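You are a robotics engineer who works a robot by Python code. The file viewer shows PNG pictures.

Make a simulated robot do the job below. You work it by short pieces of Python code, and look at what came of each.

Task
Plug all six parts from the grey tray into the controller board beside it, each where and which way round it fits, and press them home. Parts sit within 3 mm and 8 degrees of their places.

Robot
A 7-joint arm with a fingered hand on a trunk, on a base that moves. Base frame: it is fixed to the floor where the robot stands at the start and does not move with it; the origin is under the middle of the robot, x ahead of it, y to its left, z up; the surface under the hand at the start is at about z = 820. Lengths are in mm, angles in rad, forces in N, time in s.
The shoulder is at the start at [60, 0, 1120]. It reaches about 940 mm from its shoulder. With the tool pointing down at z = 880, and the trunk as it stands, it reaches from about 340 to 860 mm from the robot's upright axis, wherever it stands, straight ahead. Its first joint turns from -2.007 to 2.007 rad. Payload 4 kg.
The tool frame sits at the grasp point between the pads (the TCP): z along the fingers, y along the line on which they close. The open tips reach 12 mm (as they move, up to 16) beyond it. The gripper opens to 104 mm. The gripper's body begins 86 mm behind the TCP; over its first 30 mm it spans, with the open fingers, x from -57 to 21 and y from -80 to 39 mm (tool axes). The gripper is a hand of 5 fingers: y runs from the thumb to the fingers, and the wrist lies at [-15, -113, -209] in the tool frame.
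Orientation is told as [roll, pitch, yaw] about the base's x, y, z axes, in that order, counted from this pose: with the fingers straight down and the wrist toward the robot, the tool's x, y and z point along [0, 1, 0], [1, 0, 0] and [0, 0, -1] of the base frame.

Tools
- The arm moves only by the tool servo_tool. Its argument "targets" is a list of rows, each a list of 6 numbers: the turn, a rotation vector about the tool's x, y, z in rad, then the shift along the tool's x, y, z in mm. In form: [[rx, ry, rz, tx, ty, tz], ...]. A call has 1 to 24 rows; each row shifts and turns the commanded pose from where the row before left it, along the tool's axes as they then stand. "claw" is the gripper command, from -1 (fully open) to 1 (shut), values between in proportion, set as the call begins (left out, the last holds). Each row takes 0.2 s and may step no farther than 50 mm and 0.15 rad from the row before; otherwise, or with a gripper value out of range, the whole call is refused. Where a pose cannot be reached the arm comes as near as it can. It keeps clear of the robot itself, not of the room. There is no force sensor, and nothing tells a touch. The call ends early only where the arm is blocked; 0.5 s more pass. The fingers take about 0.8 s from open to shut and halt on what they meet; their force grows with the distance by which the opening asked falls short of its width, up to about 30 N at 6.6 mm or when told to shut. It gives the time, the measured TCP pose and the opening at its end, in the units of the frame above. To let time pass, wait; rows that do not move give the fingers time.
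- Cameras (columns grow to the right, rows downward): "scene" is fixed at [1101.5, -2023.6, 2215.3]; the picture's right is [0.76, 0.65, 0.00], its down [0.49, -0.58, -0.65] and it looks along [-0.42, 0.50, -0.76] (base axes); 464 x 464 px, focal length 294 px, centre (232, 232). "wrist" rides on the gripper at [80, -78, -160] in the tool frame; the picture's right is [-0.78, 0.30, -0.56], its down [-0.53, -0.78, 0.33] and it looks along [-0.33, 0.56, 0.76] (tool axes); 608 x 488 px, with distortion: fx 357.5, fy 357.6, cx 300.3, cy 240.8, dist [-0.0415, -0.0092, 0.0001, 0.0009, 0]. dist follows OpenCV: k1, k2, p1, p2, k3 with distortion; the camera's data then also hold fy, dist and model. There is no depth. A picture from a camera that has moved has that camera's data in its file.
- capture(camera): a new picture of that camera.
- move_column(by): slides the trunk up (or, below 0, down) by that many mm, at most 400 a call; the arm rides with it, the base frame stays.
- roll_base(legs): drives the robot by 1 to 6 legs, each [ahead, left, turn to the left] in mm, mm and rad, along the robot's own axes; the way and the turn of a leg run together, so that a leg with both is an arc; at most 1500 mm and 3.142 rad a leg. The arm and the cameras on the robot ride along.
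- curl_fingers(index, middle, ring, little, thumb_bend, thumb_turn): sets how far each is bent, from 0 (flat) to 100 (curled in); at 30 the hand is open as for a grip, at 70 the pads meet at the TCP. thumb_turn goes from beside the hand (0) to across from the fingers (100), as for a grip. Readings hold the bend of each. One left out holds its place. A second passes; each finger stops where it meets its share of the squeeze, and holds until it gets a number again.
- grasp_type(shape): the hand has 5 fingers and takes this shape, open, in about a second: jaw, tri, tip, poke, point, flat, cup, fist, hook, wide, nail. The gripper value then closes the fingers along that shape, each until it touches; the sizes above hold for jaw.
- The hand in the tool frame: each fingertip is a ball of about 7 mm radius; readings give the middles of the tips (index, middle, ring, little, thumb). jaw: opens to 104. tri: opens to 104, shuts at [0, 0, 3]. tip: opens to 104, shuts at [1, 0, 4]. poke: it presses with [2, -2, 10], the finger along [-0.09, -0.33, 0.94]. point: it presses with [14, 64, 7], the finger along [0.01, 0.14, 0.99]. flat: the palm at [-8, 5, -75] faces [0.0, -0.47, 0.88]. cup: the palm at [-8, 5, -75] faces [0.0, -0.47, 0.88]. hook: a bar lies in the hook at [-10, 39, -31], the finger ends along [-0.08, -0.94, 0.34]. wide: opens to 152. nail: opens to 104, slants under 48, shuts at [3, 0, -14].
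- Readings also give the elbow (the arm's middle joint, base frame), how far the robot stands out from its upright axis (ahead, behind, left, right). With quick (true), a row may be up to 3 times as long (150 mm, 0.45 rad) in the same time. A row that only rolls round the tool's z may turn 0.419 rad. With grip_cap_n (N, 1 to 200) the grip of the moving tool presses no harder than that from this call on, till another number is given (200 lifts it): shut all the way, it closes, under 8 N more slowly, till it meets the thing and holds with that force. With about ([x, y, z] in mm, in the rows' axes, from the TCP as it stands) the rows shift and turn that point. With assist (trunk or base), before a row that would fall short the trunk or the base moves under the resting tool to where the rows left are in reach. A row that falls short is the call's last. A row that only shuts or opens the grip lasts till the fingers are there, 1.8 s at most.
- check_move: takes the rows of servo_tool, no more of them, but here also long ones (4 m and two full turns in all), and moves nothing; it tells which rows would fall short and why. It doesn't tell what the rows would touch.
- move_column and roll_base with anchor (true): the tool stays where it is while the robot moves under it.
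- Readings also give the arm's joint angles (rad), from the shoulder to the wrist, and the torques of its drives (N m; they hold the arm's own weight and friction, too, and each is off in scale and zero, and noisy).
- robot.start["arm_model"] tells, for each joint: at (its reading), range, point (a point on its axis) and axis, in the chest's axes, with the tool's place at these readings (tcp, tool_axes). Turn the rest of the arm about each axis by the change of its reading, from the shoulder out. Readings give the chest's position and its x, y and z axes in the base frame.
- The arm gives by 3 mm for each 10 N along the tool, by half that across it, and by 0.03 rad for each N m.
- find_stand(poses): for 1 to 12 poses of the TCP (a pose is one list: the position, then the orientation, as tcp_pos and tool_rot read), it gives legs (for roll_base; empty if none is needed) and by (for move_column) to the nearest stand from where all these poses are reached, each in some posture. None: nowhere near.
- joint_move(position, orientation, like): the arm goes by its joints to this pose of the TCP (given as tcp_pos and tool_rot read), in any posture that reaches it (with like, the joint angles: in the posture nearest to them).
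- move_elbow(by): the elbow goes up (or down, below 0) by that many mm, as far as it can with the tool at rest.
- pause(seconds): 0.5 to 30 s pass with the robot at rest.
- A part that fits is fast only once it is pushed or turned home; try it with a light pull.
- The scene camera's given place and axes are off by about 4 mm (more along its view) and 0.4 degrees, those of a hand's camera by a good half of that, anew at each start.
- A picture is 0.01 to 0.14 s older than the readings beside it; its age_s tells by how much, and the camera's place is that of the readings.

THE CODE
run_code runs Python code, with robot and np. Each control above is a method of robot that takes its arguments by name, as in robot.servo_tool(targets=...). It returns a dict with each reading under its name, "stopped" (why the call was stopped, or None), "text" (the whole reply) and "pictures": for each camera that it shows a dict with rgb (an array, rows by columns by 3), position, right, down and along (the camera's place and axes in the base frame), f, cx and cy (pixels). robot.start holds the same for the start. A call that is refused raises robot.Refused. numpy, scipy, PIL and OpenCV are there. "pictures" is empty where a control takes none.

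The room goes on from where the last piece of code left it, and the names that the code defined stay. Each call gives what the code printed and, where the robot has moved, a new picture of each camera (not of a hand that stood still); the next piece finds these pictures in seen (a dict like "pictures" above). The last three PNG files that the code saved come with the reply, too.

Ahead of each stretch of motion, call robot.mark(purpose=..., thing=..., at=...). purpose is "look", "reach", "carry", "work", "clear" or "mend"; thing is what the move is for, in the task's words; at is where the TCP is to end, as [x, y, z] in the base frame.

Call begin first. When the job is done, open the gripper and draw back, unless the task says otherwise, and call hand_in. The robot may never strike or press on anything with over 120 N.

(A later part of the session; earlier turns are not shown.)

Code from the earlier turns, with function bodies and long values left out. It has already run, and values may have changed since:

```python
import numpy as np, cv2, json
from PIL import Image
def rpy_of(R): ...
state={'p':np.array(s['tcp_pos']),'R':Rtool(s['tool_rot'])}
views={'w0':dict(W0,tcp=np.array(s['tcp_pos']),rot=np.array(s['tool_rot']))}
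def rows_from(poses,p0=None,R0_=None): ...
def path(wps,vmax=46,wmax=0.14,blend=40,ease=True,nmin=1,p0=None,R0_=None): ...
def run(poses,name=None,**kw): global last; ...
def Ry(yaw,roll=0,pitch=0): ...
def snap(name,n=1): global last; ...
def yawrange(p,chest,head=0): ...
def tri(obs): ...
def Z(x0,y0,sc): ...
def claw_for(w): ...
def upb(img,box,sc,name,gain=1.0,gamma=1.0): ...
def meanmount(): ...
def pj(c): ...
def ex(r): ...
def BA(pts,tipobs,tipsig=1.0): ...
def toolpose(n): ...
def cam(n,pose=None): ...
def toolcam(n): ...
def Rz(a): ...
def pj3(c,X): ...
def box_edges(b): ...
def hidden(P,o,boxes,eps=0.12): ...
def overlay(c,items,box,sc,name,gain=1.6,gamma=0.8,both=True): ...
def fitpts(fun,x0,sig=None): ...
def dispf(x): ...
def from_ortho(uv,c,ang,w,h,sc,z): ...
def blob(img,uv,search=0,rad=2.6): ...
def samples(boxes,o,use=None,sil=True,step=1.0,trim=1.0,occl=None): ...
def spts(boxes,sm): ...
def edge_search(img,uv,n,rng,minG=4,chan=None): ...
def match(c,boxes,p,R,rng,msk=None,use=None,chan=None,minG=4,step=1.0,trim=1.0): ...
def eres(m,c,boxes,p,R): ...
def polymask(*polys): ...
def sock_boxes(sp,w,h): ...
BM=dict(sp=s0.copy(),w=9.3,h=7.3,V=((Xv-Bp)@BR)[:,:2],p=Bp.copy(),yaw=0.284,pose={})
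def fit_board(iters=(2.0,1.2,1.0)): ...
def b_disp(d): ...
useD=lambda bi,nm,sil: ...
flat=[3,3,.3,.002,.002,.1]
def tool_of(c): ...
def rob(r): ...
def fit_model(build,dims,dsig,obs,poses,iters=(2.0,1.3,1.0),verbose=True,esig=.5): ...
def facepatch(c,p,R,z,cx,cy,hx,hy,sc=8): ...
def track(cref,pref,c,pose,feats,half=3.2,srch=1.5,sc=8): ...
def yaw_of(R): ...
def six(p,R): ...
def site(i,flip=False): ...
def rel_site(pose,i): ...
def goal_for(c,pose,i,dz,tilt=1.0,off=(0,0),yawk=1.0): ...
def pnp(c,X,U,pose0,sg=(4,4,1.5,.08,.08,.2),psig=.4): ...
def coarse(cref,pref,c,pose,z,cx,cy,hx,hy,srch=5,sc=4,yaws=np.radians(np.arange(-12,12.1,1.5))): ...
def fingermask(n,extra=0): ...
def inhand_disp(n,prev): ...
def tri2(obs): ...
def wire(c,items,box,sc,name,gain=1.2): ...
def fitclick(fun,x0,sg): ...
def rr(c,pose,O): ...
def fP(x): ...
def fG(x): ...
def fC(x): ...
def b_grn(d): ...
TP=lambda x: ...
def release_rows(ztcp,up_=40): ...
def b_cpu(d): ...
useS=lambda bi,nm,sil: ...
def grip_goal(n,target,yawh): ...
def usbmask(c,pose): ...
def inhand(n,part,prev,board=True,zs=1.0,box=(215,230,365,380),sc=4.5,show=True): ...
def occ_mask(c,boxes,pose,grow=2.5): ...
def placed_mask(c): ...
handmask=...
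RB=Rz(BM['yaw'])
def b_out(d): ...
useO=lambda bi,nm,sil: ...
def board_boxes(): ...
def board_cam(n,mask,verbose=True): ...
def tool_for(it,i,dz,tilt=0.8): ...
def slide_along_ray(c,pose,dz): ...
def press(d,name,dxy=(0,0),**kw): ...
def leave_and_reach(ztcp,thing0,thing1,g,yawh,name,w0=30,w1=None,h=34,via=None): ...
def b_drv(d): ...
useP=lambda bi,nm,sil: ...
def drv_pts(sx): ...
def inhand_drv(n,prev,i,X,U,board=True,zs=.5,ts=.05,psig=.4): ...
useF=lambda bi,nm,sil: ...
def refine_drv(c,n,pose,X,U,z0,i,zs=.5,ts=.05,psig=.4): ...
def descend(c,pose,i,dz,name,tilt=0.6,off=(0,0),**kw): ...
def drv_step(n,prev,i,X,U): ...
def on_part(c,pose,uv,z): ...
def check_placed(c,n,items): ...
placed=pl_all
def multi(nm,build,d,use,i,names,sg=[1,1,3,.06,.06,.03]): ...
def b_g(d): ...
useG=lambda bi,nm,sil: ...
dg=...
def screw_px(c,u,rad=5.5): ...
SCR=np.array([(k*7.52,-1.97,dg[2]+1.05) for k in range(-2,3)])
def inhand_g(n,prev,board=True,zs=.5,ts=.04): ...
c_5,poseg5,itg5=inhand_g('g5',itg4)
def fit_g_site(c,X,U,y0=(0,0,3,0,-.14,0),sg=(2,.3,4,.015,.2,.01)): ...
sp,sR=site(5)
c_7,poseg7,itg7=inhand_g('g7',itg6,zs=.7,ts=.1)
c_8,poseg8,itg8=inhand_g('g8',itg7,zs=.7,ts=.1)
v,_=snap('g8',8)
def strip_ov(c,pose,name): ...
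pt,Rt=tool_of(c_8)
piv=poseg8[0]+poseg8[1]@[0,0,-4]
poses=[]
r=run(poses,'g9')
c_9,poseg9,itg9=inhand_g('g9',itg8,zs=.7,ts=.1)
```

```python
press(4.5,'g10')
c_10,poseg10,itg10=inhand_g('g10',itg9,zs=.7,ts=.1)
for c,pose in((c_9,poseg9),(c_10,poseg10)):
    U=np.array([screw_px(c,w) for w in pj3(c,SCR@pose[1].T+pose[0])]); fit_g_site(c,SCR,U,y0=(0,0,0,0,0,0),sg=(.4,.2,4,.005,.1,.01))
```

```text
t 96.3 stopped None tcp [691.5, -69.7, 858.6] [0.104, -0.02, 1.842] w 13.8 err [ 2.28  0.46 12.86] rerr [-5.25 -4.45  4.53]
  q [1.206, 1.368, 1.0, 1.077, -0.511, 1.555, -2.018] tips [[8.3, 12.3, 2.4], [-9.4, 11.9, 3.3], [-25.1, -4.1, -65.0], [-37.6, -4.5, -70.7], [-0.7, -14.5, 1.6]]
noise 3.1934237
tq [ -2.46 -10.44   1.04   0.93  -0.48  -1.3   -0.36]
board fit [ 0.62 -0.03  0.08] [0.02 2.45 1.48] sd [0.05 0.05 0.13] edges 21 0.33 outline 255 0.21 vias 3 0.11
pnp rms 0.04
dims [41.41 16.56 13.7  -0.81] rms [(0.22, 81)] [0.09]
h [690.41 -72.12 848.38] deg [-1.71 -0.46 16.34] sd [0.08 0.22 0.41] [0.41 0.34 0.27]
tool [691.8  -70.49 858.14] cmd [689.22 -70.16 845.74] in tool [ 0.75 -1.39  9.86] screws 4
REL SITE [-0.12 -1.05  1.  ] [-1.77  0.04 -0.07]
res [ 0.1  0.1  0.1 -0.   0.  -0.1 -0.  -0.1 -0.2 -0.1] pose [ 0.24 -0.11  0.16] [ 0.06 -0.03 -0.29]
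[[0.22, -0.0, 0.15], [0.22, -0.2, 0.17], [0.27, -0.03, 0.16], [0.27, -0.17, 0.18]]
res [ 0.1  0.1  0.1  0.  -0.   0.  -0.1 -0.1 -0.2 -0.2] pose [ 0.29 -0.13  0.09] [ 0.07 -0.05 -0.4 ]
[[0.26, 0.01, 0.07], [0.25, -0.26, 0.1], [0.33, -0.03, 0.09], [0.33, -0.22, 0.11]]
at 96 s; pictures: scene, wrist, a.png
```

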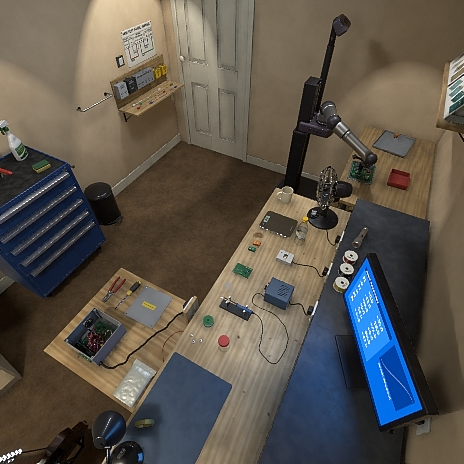

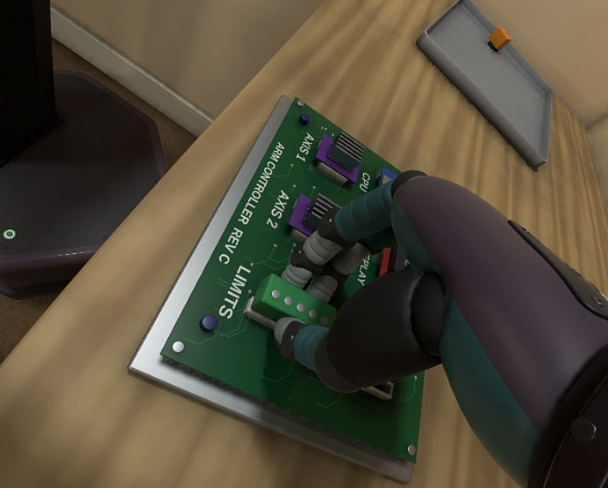

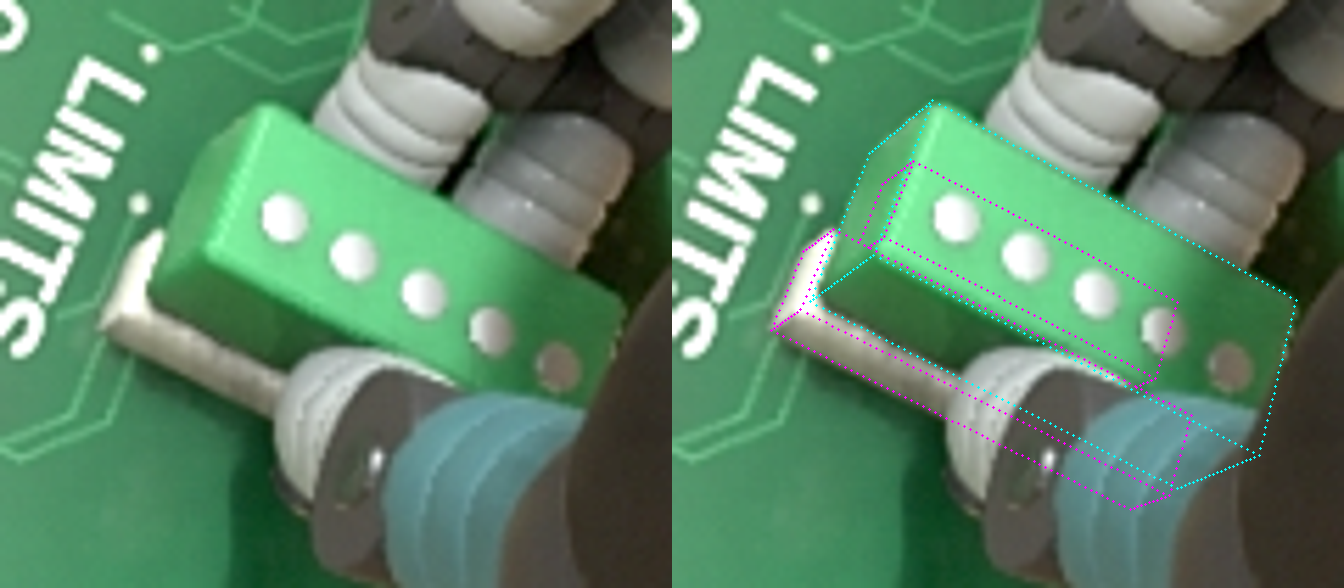

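```python
placed.append((b_g(dg),site(5)))
Ra=Z(180,180,12);Rq=Z(228,88,12)
def fR(x):
    a,b,h,zb=x[:4]; p=x[4:7]; A_,B_=a/2,b/2
    return np.concatenate([
     rr(cam('c1'),p,[((-A_,B_,h),Ra(255,160)),((A_,B_,h),Ra(885,92)),((A_,-B_,h),Ra(1035,545)),((-A_,-B_,h),Ra(410,645)),((-A_,B_,zb),Ra(68,410)),((-A_,-B_,zb),Ra(212,862))]),
     rr(cam('q1'),p,[((-A_,-B_,h),Rq(320,62)),((-A_,B_,h),Rq(668,148)),((A_,B_,h),Rq(783,635)),((A_,-B_,h),Rq(425,570)),((-A_,-B_,zb),Rq(112,362)),((A_,-B_,zb),Rq(207,830)),((A_,B_,zb),Rq(545,873))])])
xr=fitclick(fR,[32,22,24,-1.2,715,660,-.6],[8,8,8,1,15,15,.4]); print(xr,np.degrees(xr[6]))
vs=['c0','c1','q0','q1','g0','g1']
PRl=np.r_[xr[4:6],832.6,0,0,xr[6]]
dr,PRs,M=fit_model(b_g,xr[:4],[1,1,1,.5],[dict(c=cam(n),k=n,use=useG,mask=fingermask(n),minG=10) for n in vs],{n:(PRl,flat) for n in vs},iters=(3,2,1.2,1))
def b_rel(d): return b_g(d)+[(0,7.04,24,5,-8.2,d[3]),(0,-7.04,14,5,-8.2,d[3])]
overlay(cam('q1'),[(b_rel(dr),*PRs['q1'],(0,255,255))],(228,88,300,168),8,'a.png')
overlay(cam('c1'),[(b_rel(dr),*PRs['c1'],(0,255,255))],(180,180,272,258),7,'b.png')
```

```text
rms 1.1
[ 28.77  20.17  23.32  -0.24 715.28 651.97  -0.47] -26.922343552894645
dims [27.95 20.18 23.74 -0.36] rms [(0.15, 193), (0.17, 196), (0.21, 200), (0.24, 202), (0.3, 195), (0.29, 198)] []
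c0 [715.51 652.35 832.53] deg [  0.01  -0.01 -27.86] sd [0.25 0.04 0.23] [0.1  0.11 0.2 ]
c1 [714.3  651.39 832.31] deg [  0.04  -0.06 -27.71] sd [0.27 0.03 0.2 ] [0.1  0.11 0.18]
q0 [715.16 651.37 832.07] deg [  0.05  -0.1  -28.64] sd [0.15 0.4  0.24] [0.11 0.11 0.3 ]
q1 [715.88 653.24 832.21] deg [  0.04  -0.11 -28.48] sd [0.17 0.44 0.21] [0.11 0.11 0.29]
g0 [715.85 651.52 833.22] deg [ -0.24   0.2  -28.09] sd [0.11 0.04 0.23] [0.1  0.11 0.17]
g1 [715.16 651.96 833.26] deg [ -0.22   0.25 -27.98] sd [0.1  0.03 0.2 ] [0.09 0.1  0.14]
at 96 s; pictures: a.png, b.png
```

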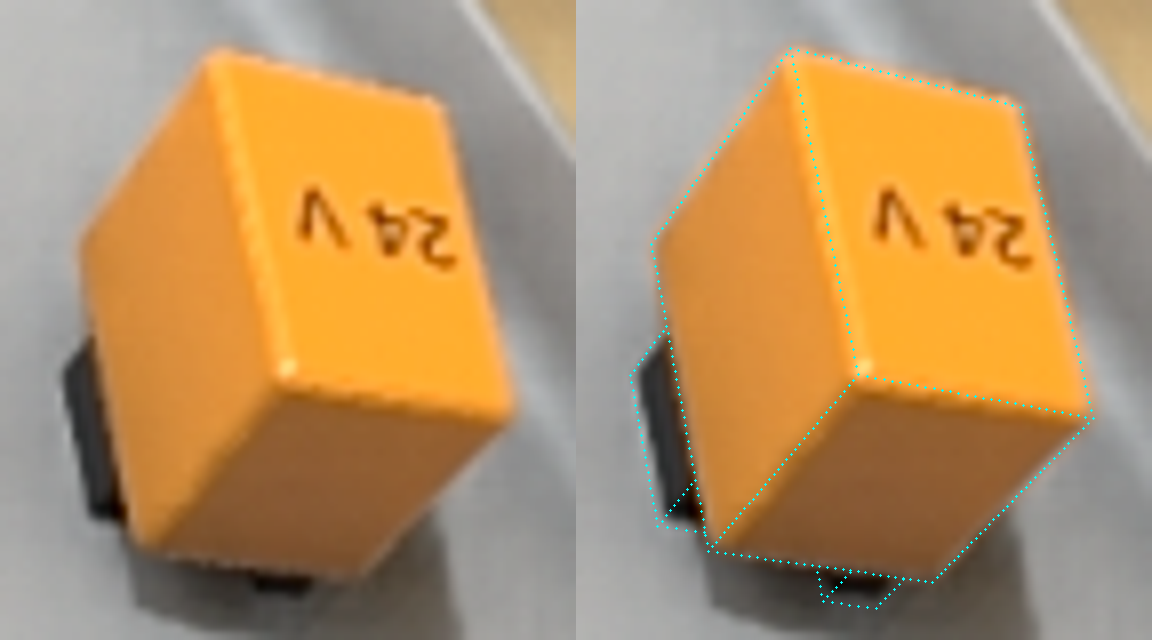

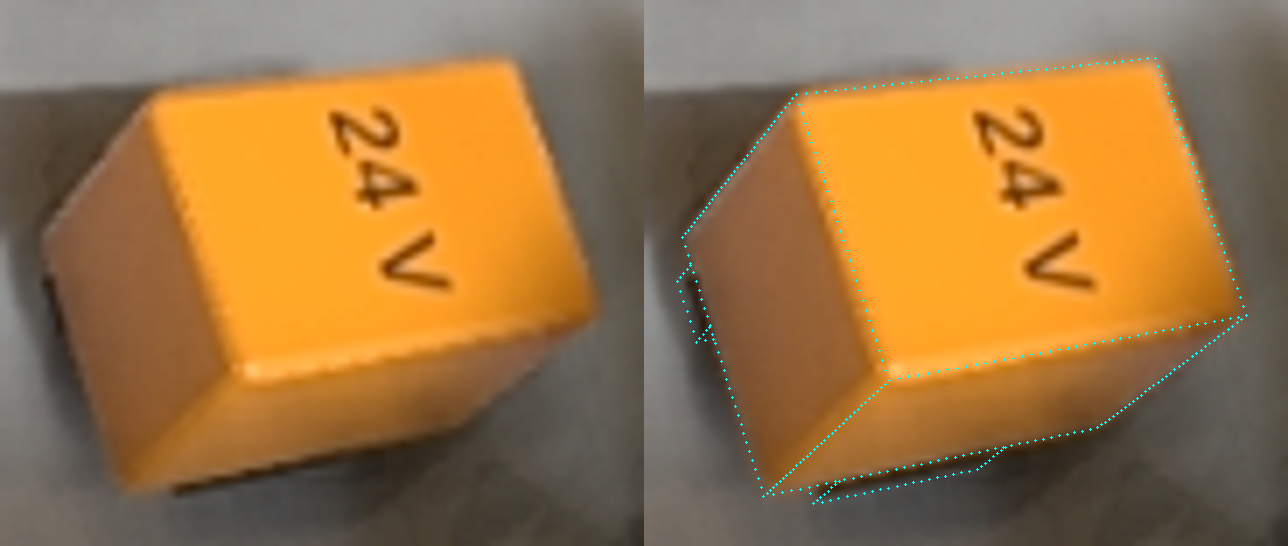

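```python
g=np.r_[715.3,652.0,847.1]; yawh=np.radians(62)
r=leave_and_reach(858.0,"terminal block","relay",g,yawh,'r0',w0=30,h=38)
v,_=snap('r0',6); Cg=cam('r0')
Prel=(np.r_[715.3,652,832.6],Rz(np.radians(-28)))
_,Pq,M=fit_model(b_g,dr,[1e-3]*4,[dict(c=Cg,k='r',use=useG,mask=fingermask('r0'),minG=10)],{'r':(six(*Prel),flat)},iters=(4,2.5,1.5,1))
overlay(Cg,[(b_rel(dr),*Pq['r'],(0,255,255))],(205,255,335,385),5,'a.png',1.5)
print(toolpose('r0')[0])
```

```text
18 every row is in reach
fingertips at the last pose, as now bent (base frame): [[712.0, 668.0, 881.0], [727.0, 660.0, 881.0], [733.0, 638.0, 949.0], [744.0, 632.0, 955.0], [707.0, 641.0, 882.0]]
t 97.5 stopped None tcp [691.8, -66.8, 873.4] [0.106, -0.023, 1.841] w 30.5 err [2.58 3.36 1.4 ] rerr [-2.89 -1.72  3.58]
  q [1.213, 1.337, 1.009, 1.091, -0.492, 1.571, -2.005] tips [[7.7, 22.2, 4.2], [-9.2, 22.4, 4.5], [-24.9, -7.2, -57.4], [-36.1, -9.3, -63.1], [-0.3, -24.5, 3.1]]
t 102.3 stopped None tcp [714.0, 652.1, 883.4] [-0.003, 0.0, 1.088] w 29.8 err [-1.3  0.1 -1.7] rerr [-1.4  -2.65  5.9 ]
  q [-0.34, 1.052, 0.4, 1.204, -0.251, 0.325, -0.243] tips [[7.7, 22.2, 4.2], [-9.2, 22.4, 4.5], [-25.5, -7.1, -55.6], [-35.5, -9.0, -61.8], [-0.1, -22.4, 2.8]]
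noise 1.1984278
noise 1.2157509
dims [27.95 20.18 23.74 -0.36] rms [(0.14, 152)] []
r [714.9  651.41 833.23] deg [ -0.05   0.07 -27.94] sd [0.13 0.06 0.23] [0.11 0.11 0.27]
[713.74 651.42 882.81]
at 102 s; pictures: scene, wrist, a.png
```

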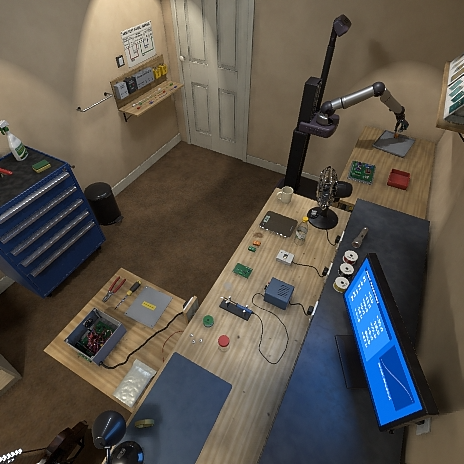

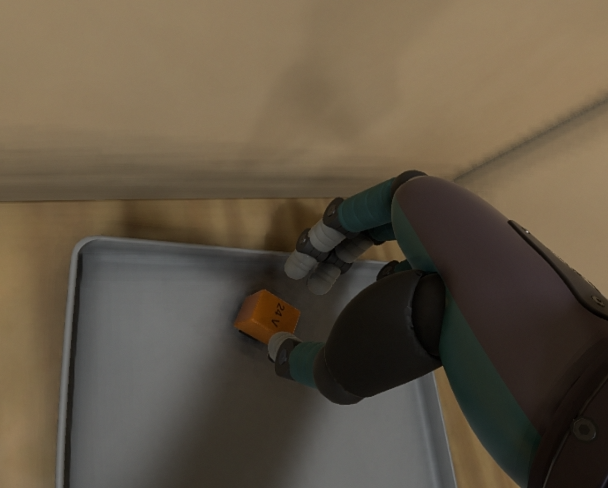

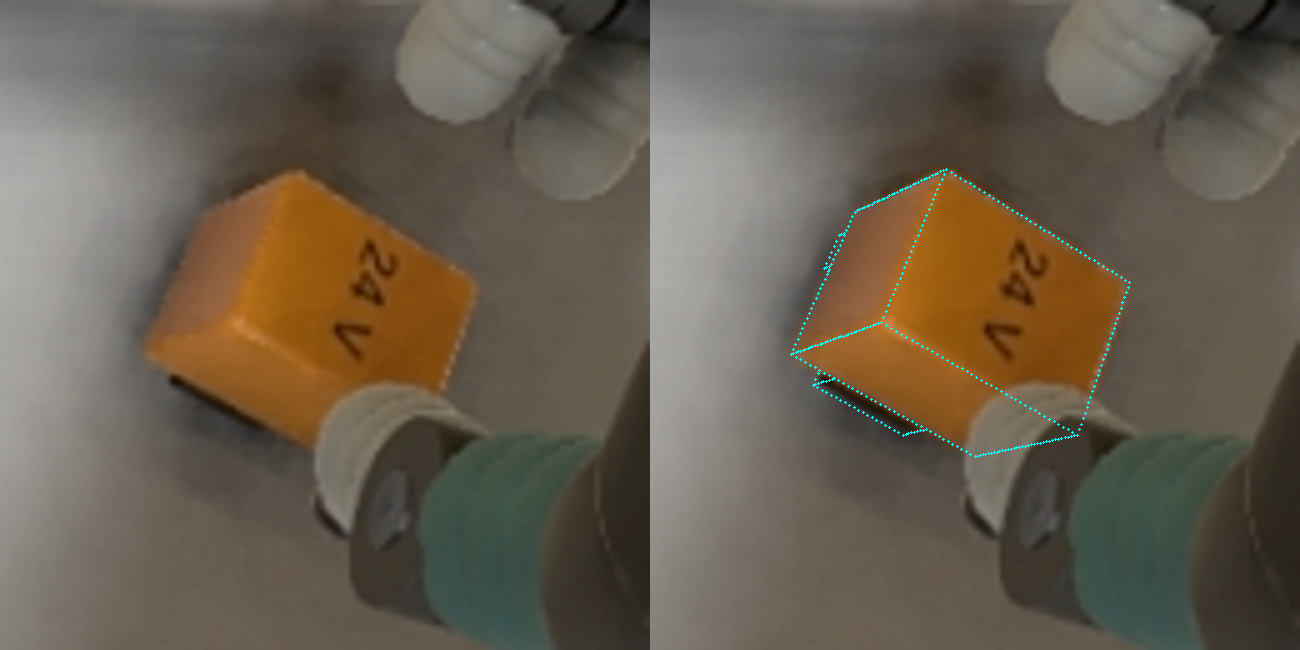

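```python
yawh=yaw_of(Pq['r'][1])+np.pi/2
g=Pq['r'][0]-Ry(yawh)@[-0.2,-.5,0]; g[2]=847.6
gp,gR=grip_goal('r0',g,yawh); gp[2]-=1.2; print(g,gp,np.degrees(yawh))
ps=path([(gp+[0,0,12],gR)],vmax=16,ease=False)+[(gp+[0,0,4],gR),(gp,gR)]
r=run(ps,'r1')
v,_=snap('r1',6); Cr=cam('r1')
_,Pr,M=fit_model(b_g,dr,[1e-3]*4,[dict(c=Cr,k='r',use=useG,mask=fingermask('r1',-2),minG=10)],{'r':(six(*Pq['r'])-[0,0,.4,0,0,0],[3,3,.3,.002,.002,.01])},iters=(3,2,1.2,1))
pt,Rt=toolpose('r1'); itr=(Rt.T@(Pr['r'][0]-pt),Rt.T@Pr['r'][1]); print('tool',pt,'in tool',itr[0])
overlay(Cr,[(b_rel(dr),*Pr['r'],(0,255,255))],(240,245,350,360),6,'a.png',1.8)
```

```text
[714.95 651.94 847.6 ] [716.51 652.53 848.69] 62.06247812835278
t 103.5 stopped None tcp [715.3, 654.4, 846.6] [-0.003, 0.0, 1.088] w 29.8 err [-1.21  1.87 -2.09] rerr [-1.4  -2.65  4.81]
  q [-0.351, 1.126, 0.387, 1.18, -0.26, 0.276, -0.251] tips [[7.7, 22.2, 4.2], [-9.2, 22.4, 4.5], [-25.5, -7.1, -55.6], [-35.5, -9.0, -61.8], [-0.1, -22.4, 2.8]]
noise 2.8368292
noise 3.746188
dims [27.95 20.18 23.74 -0.36] rms [(0.22, 102)] []
r [714.63 652.64 832.84] deg [ -0.01   0.07 -28.2 ] sd [0.15 0.07 0.24] [0.11 0.11 0.29]
tool [714.99 654.34 846.47] in tool [-0.41 -1.65 13.64]
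at 104 s; pictures: scene, wrist, a.png
```

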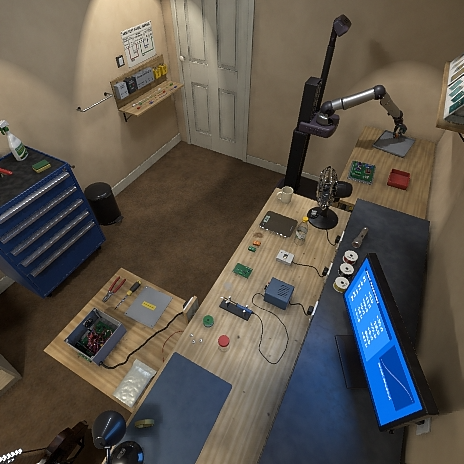

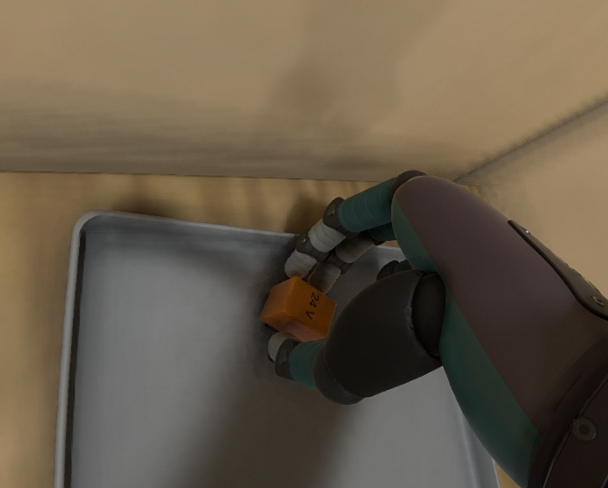

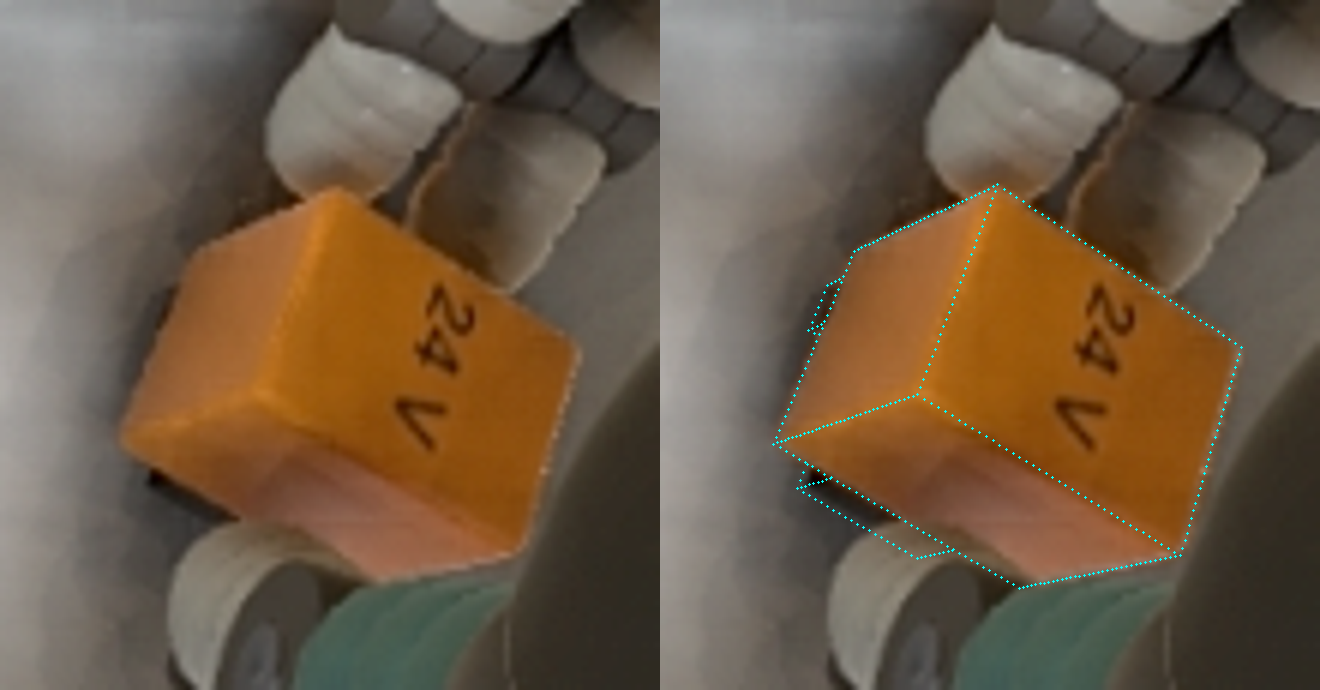

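```python
def thumbmask(n,extra=0):
    c=toolcam(n); x,y=pj3(c,views[n]['tips'])[4]; m=np.zeros((488,608),np.uint8)
    cv2.circle(m,(int(round(x)),int(round(y))),17+extra,1,-1)
    cv2.fillPoly(m,[np.array([(x,y-17),(x+22,y-10),(x+42,y-8),(x+46,y-25),(345,295),(370,278),(420,265),(608,270),(608,488),(500,488),(440,380),(345,410),(x+25,y+42),(x-3,y+32)],np.int32)],1)
    return m
_,Pr,M=fit_model(b_g,dr,[1e-3]*4,[dict(c=Cr,k='r',use=useG,mask=thumbmask('r1'),minG=8)],{'r':(six(*Pr['r']),[3,3,.3,.002,.002,.01])},iters=(2,1.2,1))
itr=(Rt.T@(Pr['r'][0]-pt),Rt.T@Pr['r'][1]); print(itr[0])
RREF=(Cr,Pr['r']); tx=[on_part(Cr,Pr['r'],Z(240,245,6)(*u),dr[2]) for u in((447,312),(435,358),(417,420))]; print(np.array(tx))
def inhand_r(n,prev,board=True,zs=.5,ts=.04):
    if board:
        c0=cam(n); p,R=tool_of(c0); pose=(p+R@prev[0],R@prev[1])
        c=board_cam(n,occ_mask(c0,b_rel(dr),pose,2.5)|handmask|fingermask(n,4)|placed_mask(c0))
    else: c=cam(n)
    p,R=tool_of(c); pose=(p+R@prev[0],R@prev[1]); z0=pose[0][2]
    pose=coarse(*RREF,c,pose,dr[2],float(tx[1][0]),0,4.5,8.5,srch=4,yaws=np.radians(np.arange(-6,6.1,1.5)))
    for k in range(2):
        o=dict(c=c,k='h',use=useG,mask=thumbmask(n),minG=8); tr=track(*RREF,c,pose,[tuple(t) for t in tx],half=2.8,srch=1.0)
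        if len(tr[0]): o['pts']=tr
        x=six(*pose); x[2]=z0
        _,P3,M=fit_model(b_g,dr,[1e-3]*4,[o],{'h':(x,[3,3,zs,ts,ts,.1])},iters=(3,2,1.2,1),verbose=k==1); pose=P3['h']
    it=(R.T@(pose[0]-p),R.T@pose[1]); print('tool',p,'cmd',state['p'],'in tool',it[0],'pts',len(tr[0]))
    items=[(b_rel(dr),*pose,(0,255,255))]
    if board:
        print('REL SITE',*rel_site(pose,2)); items.append((board_boxes(),BM['p'],Rz(BM['yaw']),(255,0,255)))
        sp,sR=site(2); X=np.array([(-12,7,-8),(12,7,-8),(-7,-7,-8),(7,-7,-8)]); print('strip ends',((X@pose[1].T+pose[0]-sp)@sR-X).round(2).tolist())
    overlay(c,items,(232,258,342,358),6.1,'a.png',1.7)
    return c,pose,it
R=state['R']; g=state['p'].copy()
r=run([(g,R)]*3,claw=1.0,grip_cap_n=12)
spR,sRR=site(2)
robot.mark(purpose="carry",thing="relay",at=(spR+[0,0,14]).tolist())
r=run([(g+[0,0,6],R),(g+[0,-2,22],R),(g+[0,-8,42],R)],'r2')
c,pose,itr2=inhand_r('r2',itr,board=False)
```

```text
dims [27.95 20.18 23.74 -0.36] rms [(0.22, 129)] []
r [714.62 652.64 832.87] deg [  0.03   0.06 -28.21] sd [0.15 0.07 0.23] [0.11 0.11 0.27]
[-0.4  -1.66 13.6 ]
[[-0.12  5.6  23.74]
 [ 0.19  1.25 23.74]
 [ 0.43 -4.54 23.74]]
t 105.2 stopped None tcp [715.3, 654.5, 846.7] [-0.003, 0.0, 1.088] w 17.4 err [-1.21  1.97 -1.99] rerr [-1.4  -2.65  4.81]
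  q [-0.351, 1.126, 0.387, 1.18, -0.26, 0.276, -0.25] tips [[9.1, 15.0, 3.3], [-8.8, 14.5, 4.1], [-24.8, -6.5, -62.0], [-34.8, -8.1, -67.3], [0.6, -17.1, 3.9]]
t 106.3 stopped None tcp [713.5, 645.5, 888.3] [-0.003, 0.0, 1.088] w 16.9 err [-3.01  0.97 -2.39] rerr [-1.4  -2.65  4.81]
  q [-0.325, 1.035, 0.407, 1.225, -0.248, 0.325, -0.251] tips [[9.1, 15.0, 3.3], [-8.8, 14.5, 4.1], [-24.9, -4.1, -65.9], [-36.6, -5.7, -70.6], [0.6, -17.1, 3.9]]
noise 2.0390477
coarse 0.95
dims [27.95 20.18 23.74 -0.36] rms [(0.19, 114)] [0.06]
h [713.32 643.6  874.44] deg [ -1.12   0.5  -30.9 ] sd [0.2  0.12 0.33] [0.24 0.32 0.33]
tool [713.6  645.44 888.28] cmd [716.51 644.53 890.69] in tool [-0.55 -1.74 13.85] pts 3
at 106 s; pictures: scene, wrist, a.png
```

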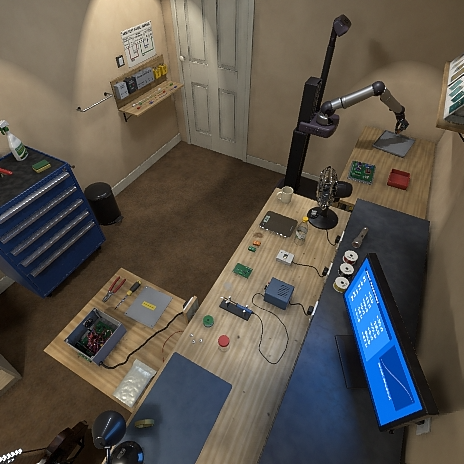

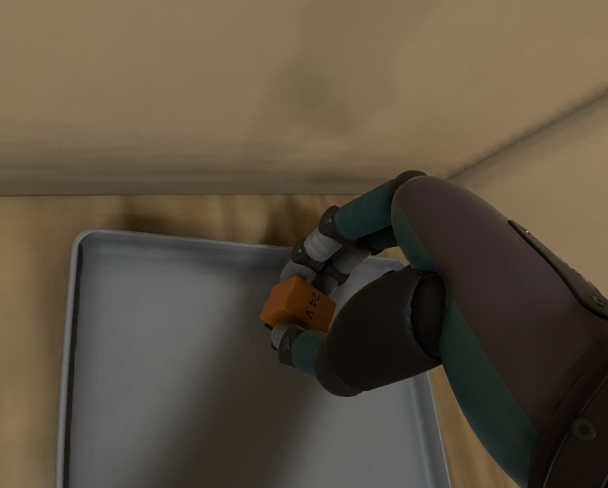

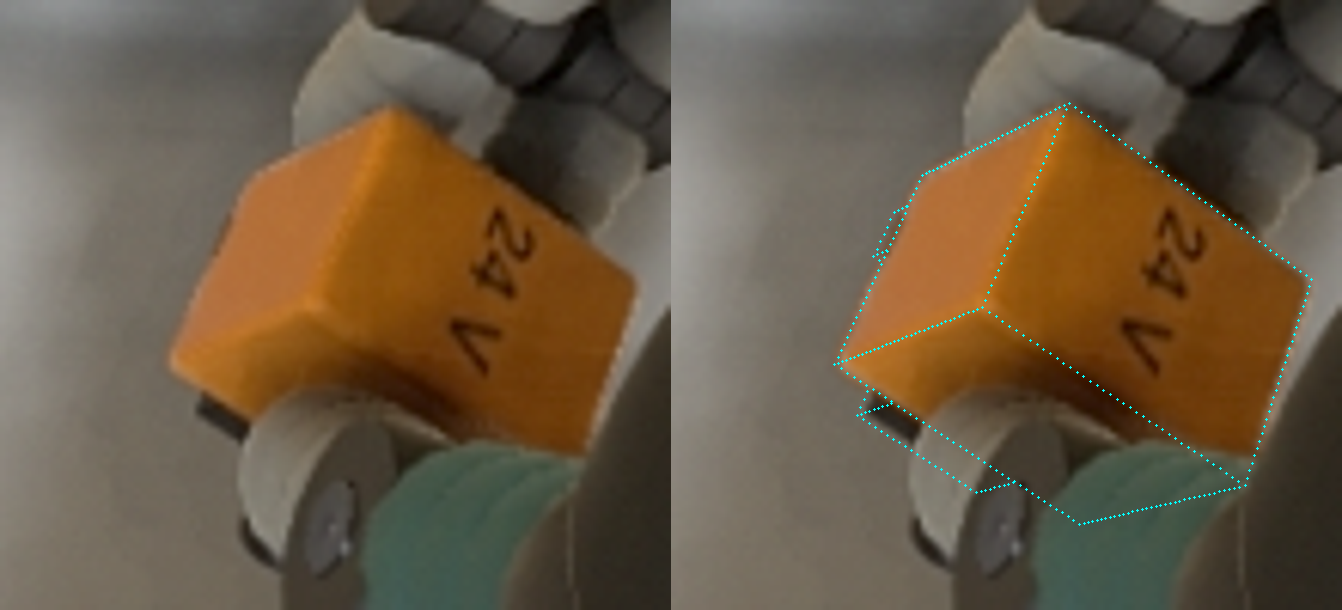

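```python
gp,gR=tool_for(itr2,2,13.5); gp=gp-[0.3,0.5,0.0]; print(gp,np.degrees(rpy_of(gR)))
p0=state['p'].copy(); y0=rpy_of(state['R'])[2]; y1=rpy_of(gR)[2]
pa=p0+[0,-55,32]; pb=gp+[0,15,45]
ps=path([(pa,Ry(y0+.05)),(pb,gR),(gp+[0,0,10],gR)],blend=28,vmax=48)+[(gp+[0,0,3],gR),(gp,gR)]
t=robot.check_move(targets=rows_from(ps))['text']; print(len(ps),t)
if t.startswith('every'):
    r=run(ps,'r3'); print('tq',r['joint torques'])
    c_3,poser3,itr3=inhand_r('r3',itr2)
```

```text
[758.07 -57.31 874.76] [ -0.12  -0.94 109.61]
19 every row is in reach
fingertips at the last pose, as now bent (base frame): [[746.0, -45.0, 872.0], [763.0, -40.0, 872.0], [784.0, -52.0, 942.0], [796.0, -50.0, 946.0], [764.0, -72.0, 873.0]]
t 111.3 stopped None tcp [758.4, -56.0, 876.2] [0.0, -0.014, 1.916] w 17.4 err [0.33 1.31 1.44] rerr [-2.91  1.2   3.04]
  q [1.058, 1.396, 1.018, 0.85, -0.483, 1.623, -2.119] tips [[7.8, 13.9, 3.4], [-8.8, 14.5, 4.1], [-24.9, -4.1, -65.9], [-36.6, -5.7, -70.6], [0.1, -16.7, 3.0]]
noise 2.4244473
tq [-0.51, -22.64, 5.17, -2.53, 0.73, 0.43, -0.02]
board fit [ 1.27 -1.01  0.35] [-2.35  0.04 -0.04] sd [0.05 0.05 0.1 ] edges 112 0.28 outline 278 0.28 vias 16 0.18
coarse 0.96
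dims [27.95 20.18 23.74 -0.36] rms [(0.24, 113)] [0.07]
h [760.79 -58.64 862.99] deg [-1.39  1.32 17.12] sd [0.08 0.24 0.34] [0.33 0.25 0.34]
tool [759.22 -57.5  877.19] cmd [758.07 -57.31 874.76] in tool [-1.09 -1.76 14.18] pts 3
REL SITE [ 1.14 -0.96 15.6 ] [-0.95  1.66  0.71]
strip ends [[0.83, -1.24, 15.84], [0.82, -0.95, 15.14], [1.0, -1.17, 15.93], [1.0, -1.01, 15.52]]
at 111 s; pictures: scene, wrist, a.png
```

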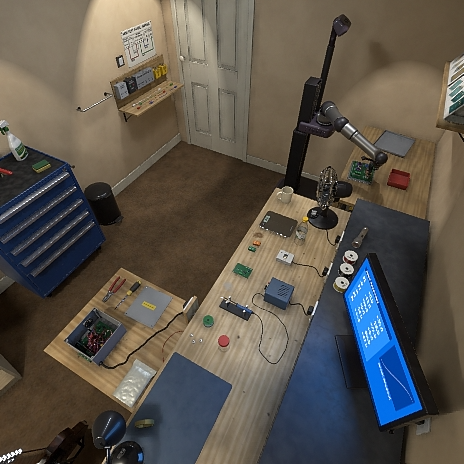

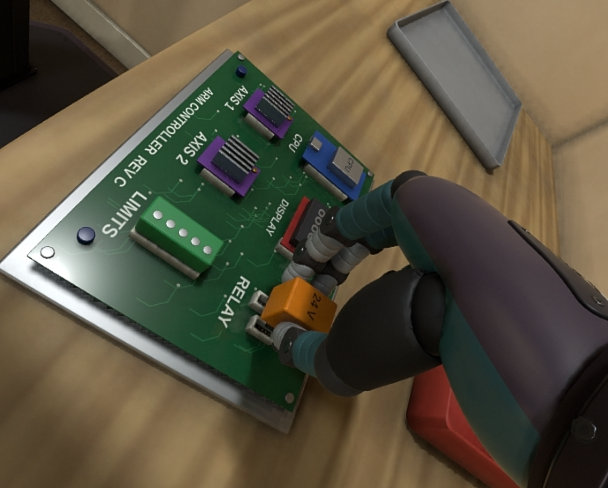

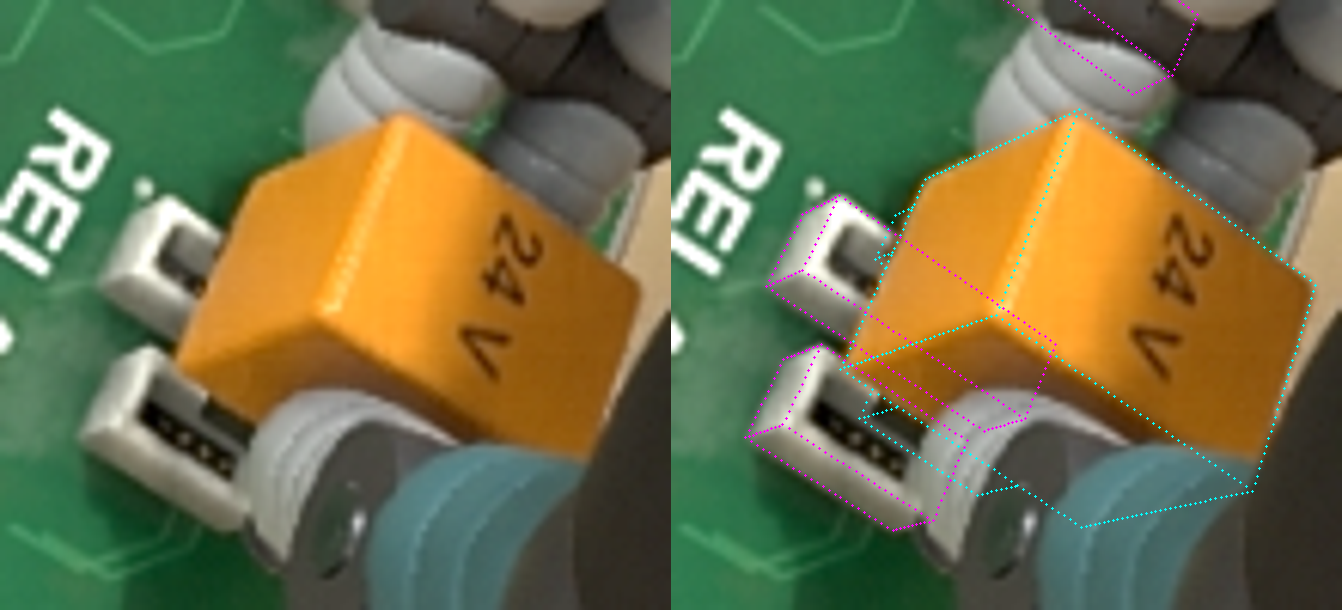

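```python
gp,gR=goal_for(c_3,poser3,2,7.6,tilt=0.7,off=(-.3,0)); p0=state['p']
r=run([(np.r_[gp[:2],(p0[2]+gp[2])/2],gR),(gp,gR)],'r4'); print('tq',r['joint torques'])
c_4,poser4,itr4=inhand_r('r4',itr3)
```

```text
t 112.1 stopped None tcp [758.0, -55.9, 868.0] [-0.024, -0.024, 1.905] w 17.3 err [1.74 1.04 1.26] rerr [-2.38 -1.9   3.9 ]
  q [1.073, 1.408, 1.023, 0.866, -0.478, 1.597, -2.131] tips [[7.8, 13.9, 3.4], [-8.8, 14.5, 4.1], [-24.9, -4.1, -65.9], [-36.6, -5.7, -70.6], [0.1, -16.7, 3.0]]
noise 1.7839426
tq [-0.68, -22.1, 5.22, -1.82, 0.67, 0.26, -0.14]
board fit [ 1.05 -0.39  0.7 ] [-0.86  1.55 -0.01] sd [0.05 0.05 0.1 ] edges 113 0.3 outline 247 0.34 vias 17 0.2
coarse 0.94
dims [27.95 20.18 23.74 -0.36] rms [(0.22, 112)] [0.08]
h [760.54 -57.68 854.71] deg [-0.52  0.42 16.3 ] sd [0.09 0.23 0.33] [0.32 0.25 0.34]
tool [758.79 -56.89 869.07] cmd [756.26 -56.94 866.74] in tool [-1.06 -1.65 14.35] pts 3
REL SITE [1.17 0.03 7.33] [-0.38  0.55 -0.11]
strip ends [[1.11, 0.0, 7.4], [1.11, -0.05, 7.16], [1.08, -0.01, 7.44], [1.08, -0.04, 7.31]]
at 112 s; pictures: scene, wrist, a.png
```

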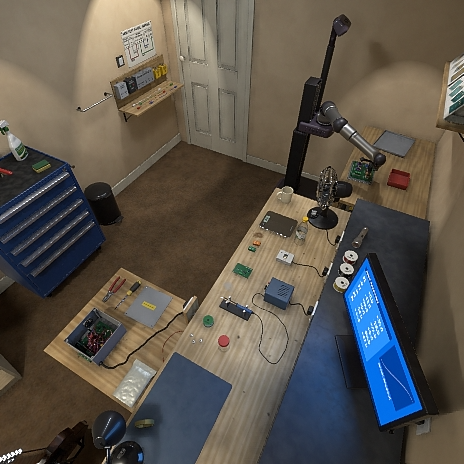

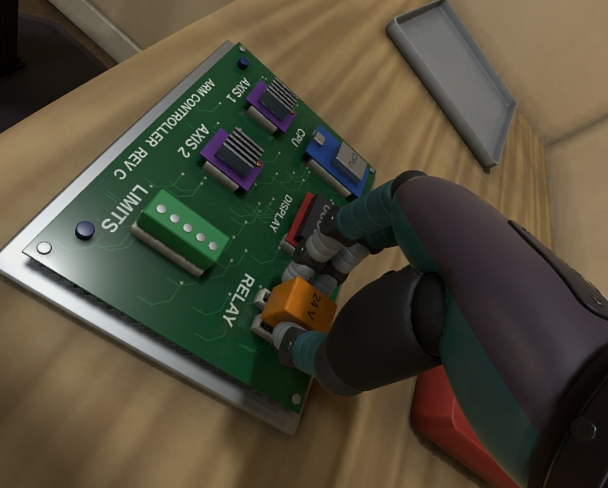

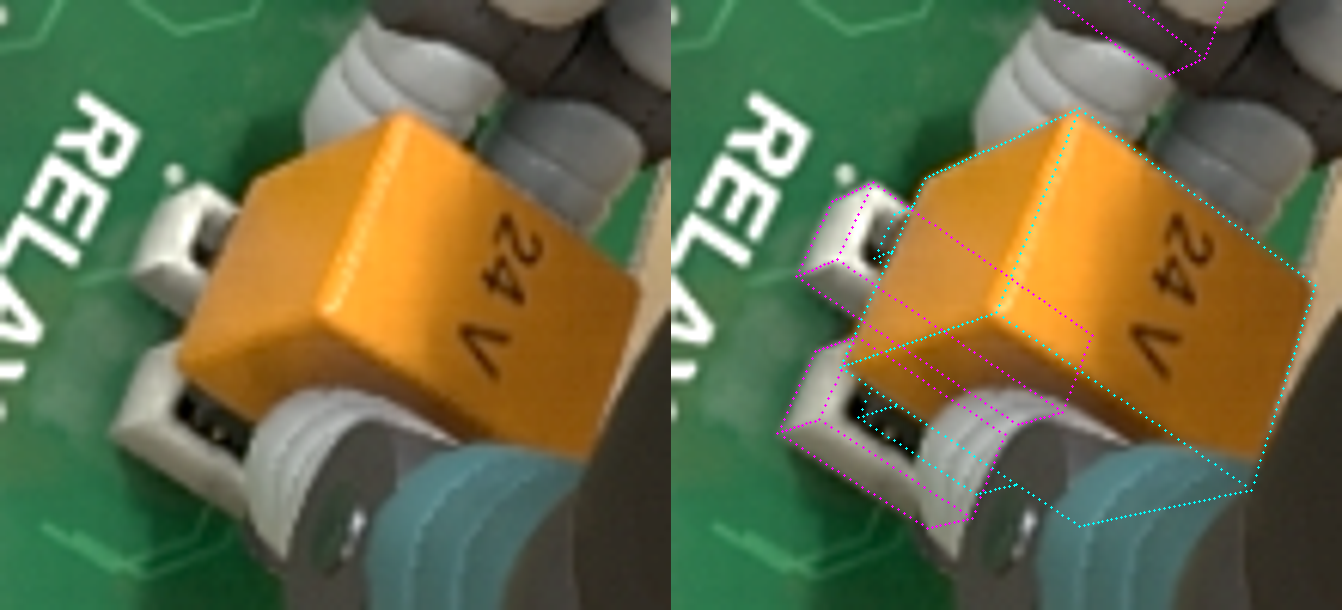

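```python
R=state['R']; p0=state['p']+RB@[-1.45,0.05,0]
r=run([(p0,R),(p0+[0,0,-1.5],R),(p0+[0,0,-3.4],R)],'r5'); print('tq',r['joint torques'])
c_5,poser5,itr5=inhand_r('r5',itr4)
```

```text
t 113.0 stopped None tcp [756.1, -57.4, 867.6] [-0.027, -0.022, 1.907] w 17.4 err [ 1.24 -0.09  4.26] rerr [-3.29 -5.39  5.83]
  q [1.08, 1.407, 1.019, 0.876, -0.478, 1.588, -2.133] tips [[7.8, 13.9, 3.4], [-9.3, 13.2, 4.2], [-24.9, -4.1, -65.9], [-36.6, -5.7, -70.6], [0.1, -16.7, 3.0]]
noise 1.5794233
tq [-1.68, -19.1, 3.98, -1.31, 0.54, 0.51, -0.1]
board fit [ 1.38 -0.35  0.04] [-0.66  1.45 -0.38] sd [0.05 0.05 0.1 ] edges 99 0.25 outline 261 0.33 vias 16 0.19
coarse 0.96
dims [27.95 20.18 23.74 -0.36] rms [(0.24, 104)] [0.1]
h [759.37 -58.58 853.38] deg [-0.99 -2.38 16.57] sd [0.09 0.24 0.34] [0.34 0.26 0.35]
tool [756.84 -57.73 867.68] cmd [754.86 -57.31 863.34] in tool [-1.76 -1.93 14.31] pts 3
REL SITE [-0.2  -0.51  6.  ] [-1.63 -2.    0.16]
strip ends [[0.07, -0.78, 5.39], [0.06, -0.7, 6.22], [0.1, -0.75, 5.96], [0.09, -0.71, 6.45]]
at 113 s; pictures: scene, wrist, a.png
```

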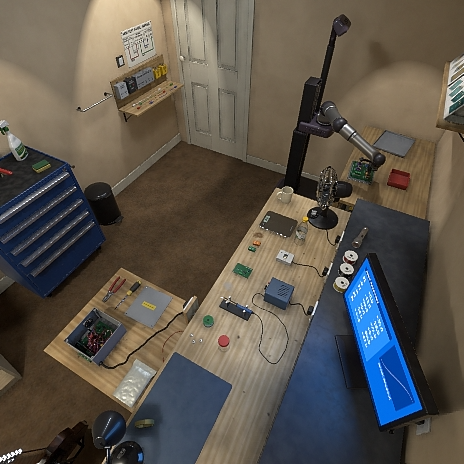

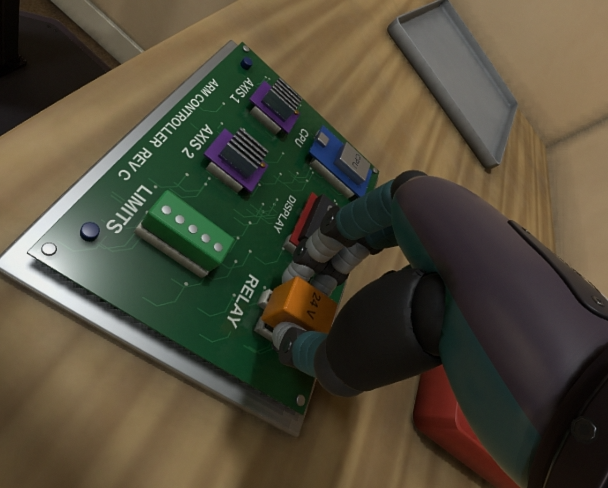

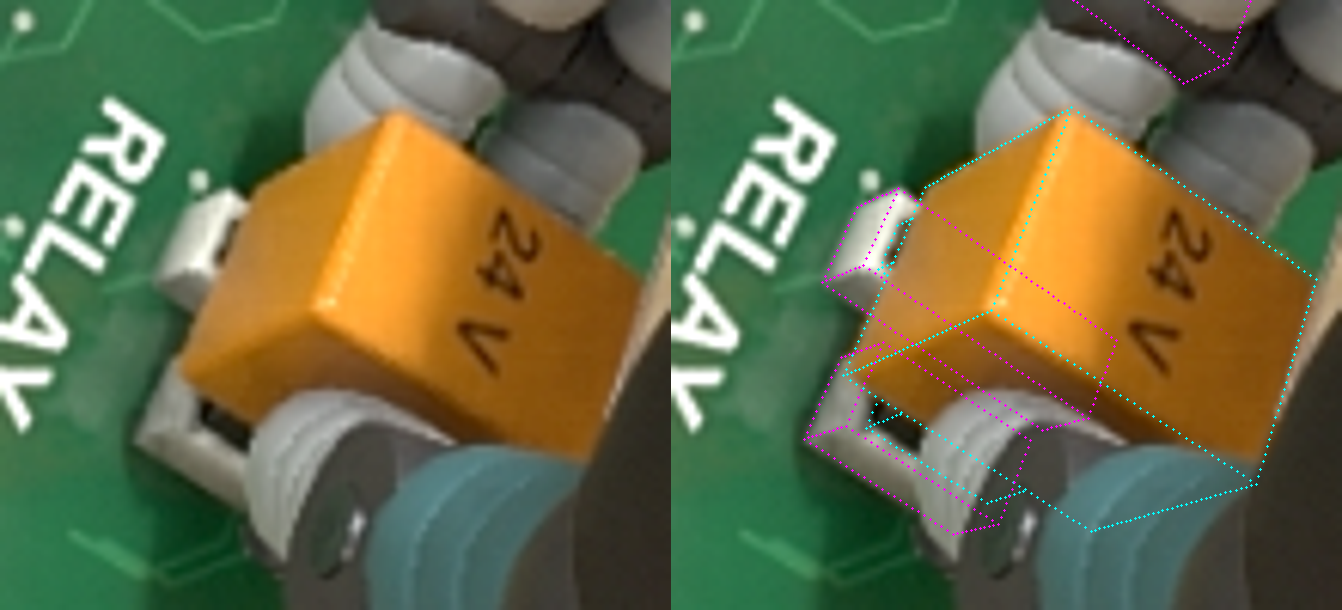

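```python
sp,sR=site(2); pt,Rt=tool_of(c_5); piv=poser5[0]+poser5[1]@[0,0,-8]
dR=ex(sR@np.radians([0.7,1.0,-0.1])); R=dR@state['R']; p0=state['p']+(piv+dR@(pt-piv)-pt)+sR@[-0.35,0.75,0]
r=run([(p0+[0,0,2.8],R),(p0+[0,0,2.0],R),(p0+[0,0,-0.5],R)],'r6'); print('tq',r['joint torques'])
c_6,poser6,itr6=inhand_r('r6',itr5)
```

```text
t 113.8 stopped None tcp [756.3, -57.3, 867.5] [-0.009, -0.034, 1.905] w 17.4 err [ 1.54 -0.47  4.6 ] rerr [-4.55 -4.67  6.13]
  q [1.066, 1.415, 1.016, 0.848, -0.473, 1.614, -2.129] tips [[7.3, 14.1, 2.6], [-9.3, 13.2, 4.2], [-24.9, -4.1, -65.9], [-36.6, -5.7, -70.6], [0.1, -16.7, 3.0]]
noise 4.140081
tq [-2.0, -18.53, 3.53, -0.98, 0.65, 0.73, -0.01]
board fit [ 0.72 -0.49  0.27] [-0.46  1.73  0.16] sd [0.04 0.05 0.1 ] edges 97 0.28 outline 252 0.34 vias 16 0.19
coarse 0.96
dims [27.95 20.18 23.74 -0.36] rms [(0.23, 106)] [0.1]
h [759.41 -58.57 853.21] deg [-1.14 -1.66 16.45] sd [0.09 0.24 0.34] [0.34 0.25 0.35]
tool [756.98 -57.51 867.5 ] cmd [754.76 -56.83 862.9 ] in tool [-1.83 -2.27 14.24] pts 3
REL SITE [-0.17 -0.5   5.82] [-1.56 -1.27  0.04]
strip ends [[0.01, -0.74, 5.37], [0.0, -0.71, 5.9], [0.02, -0.73, 5.86], [0.01, -0.71, 6.17]]
at 114 s; pictures: scene, wrist, a.png
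```

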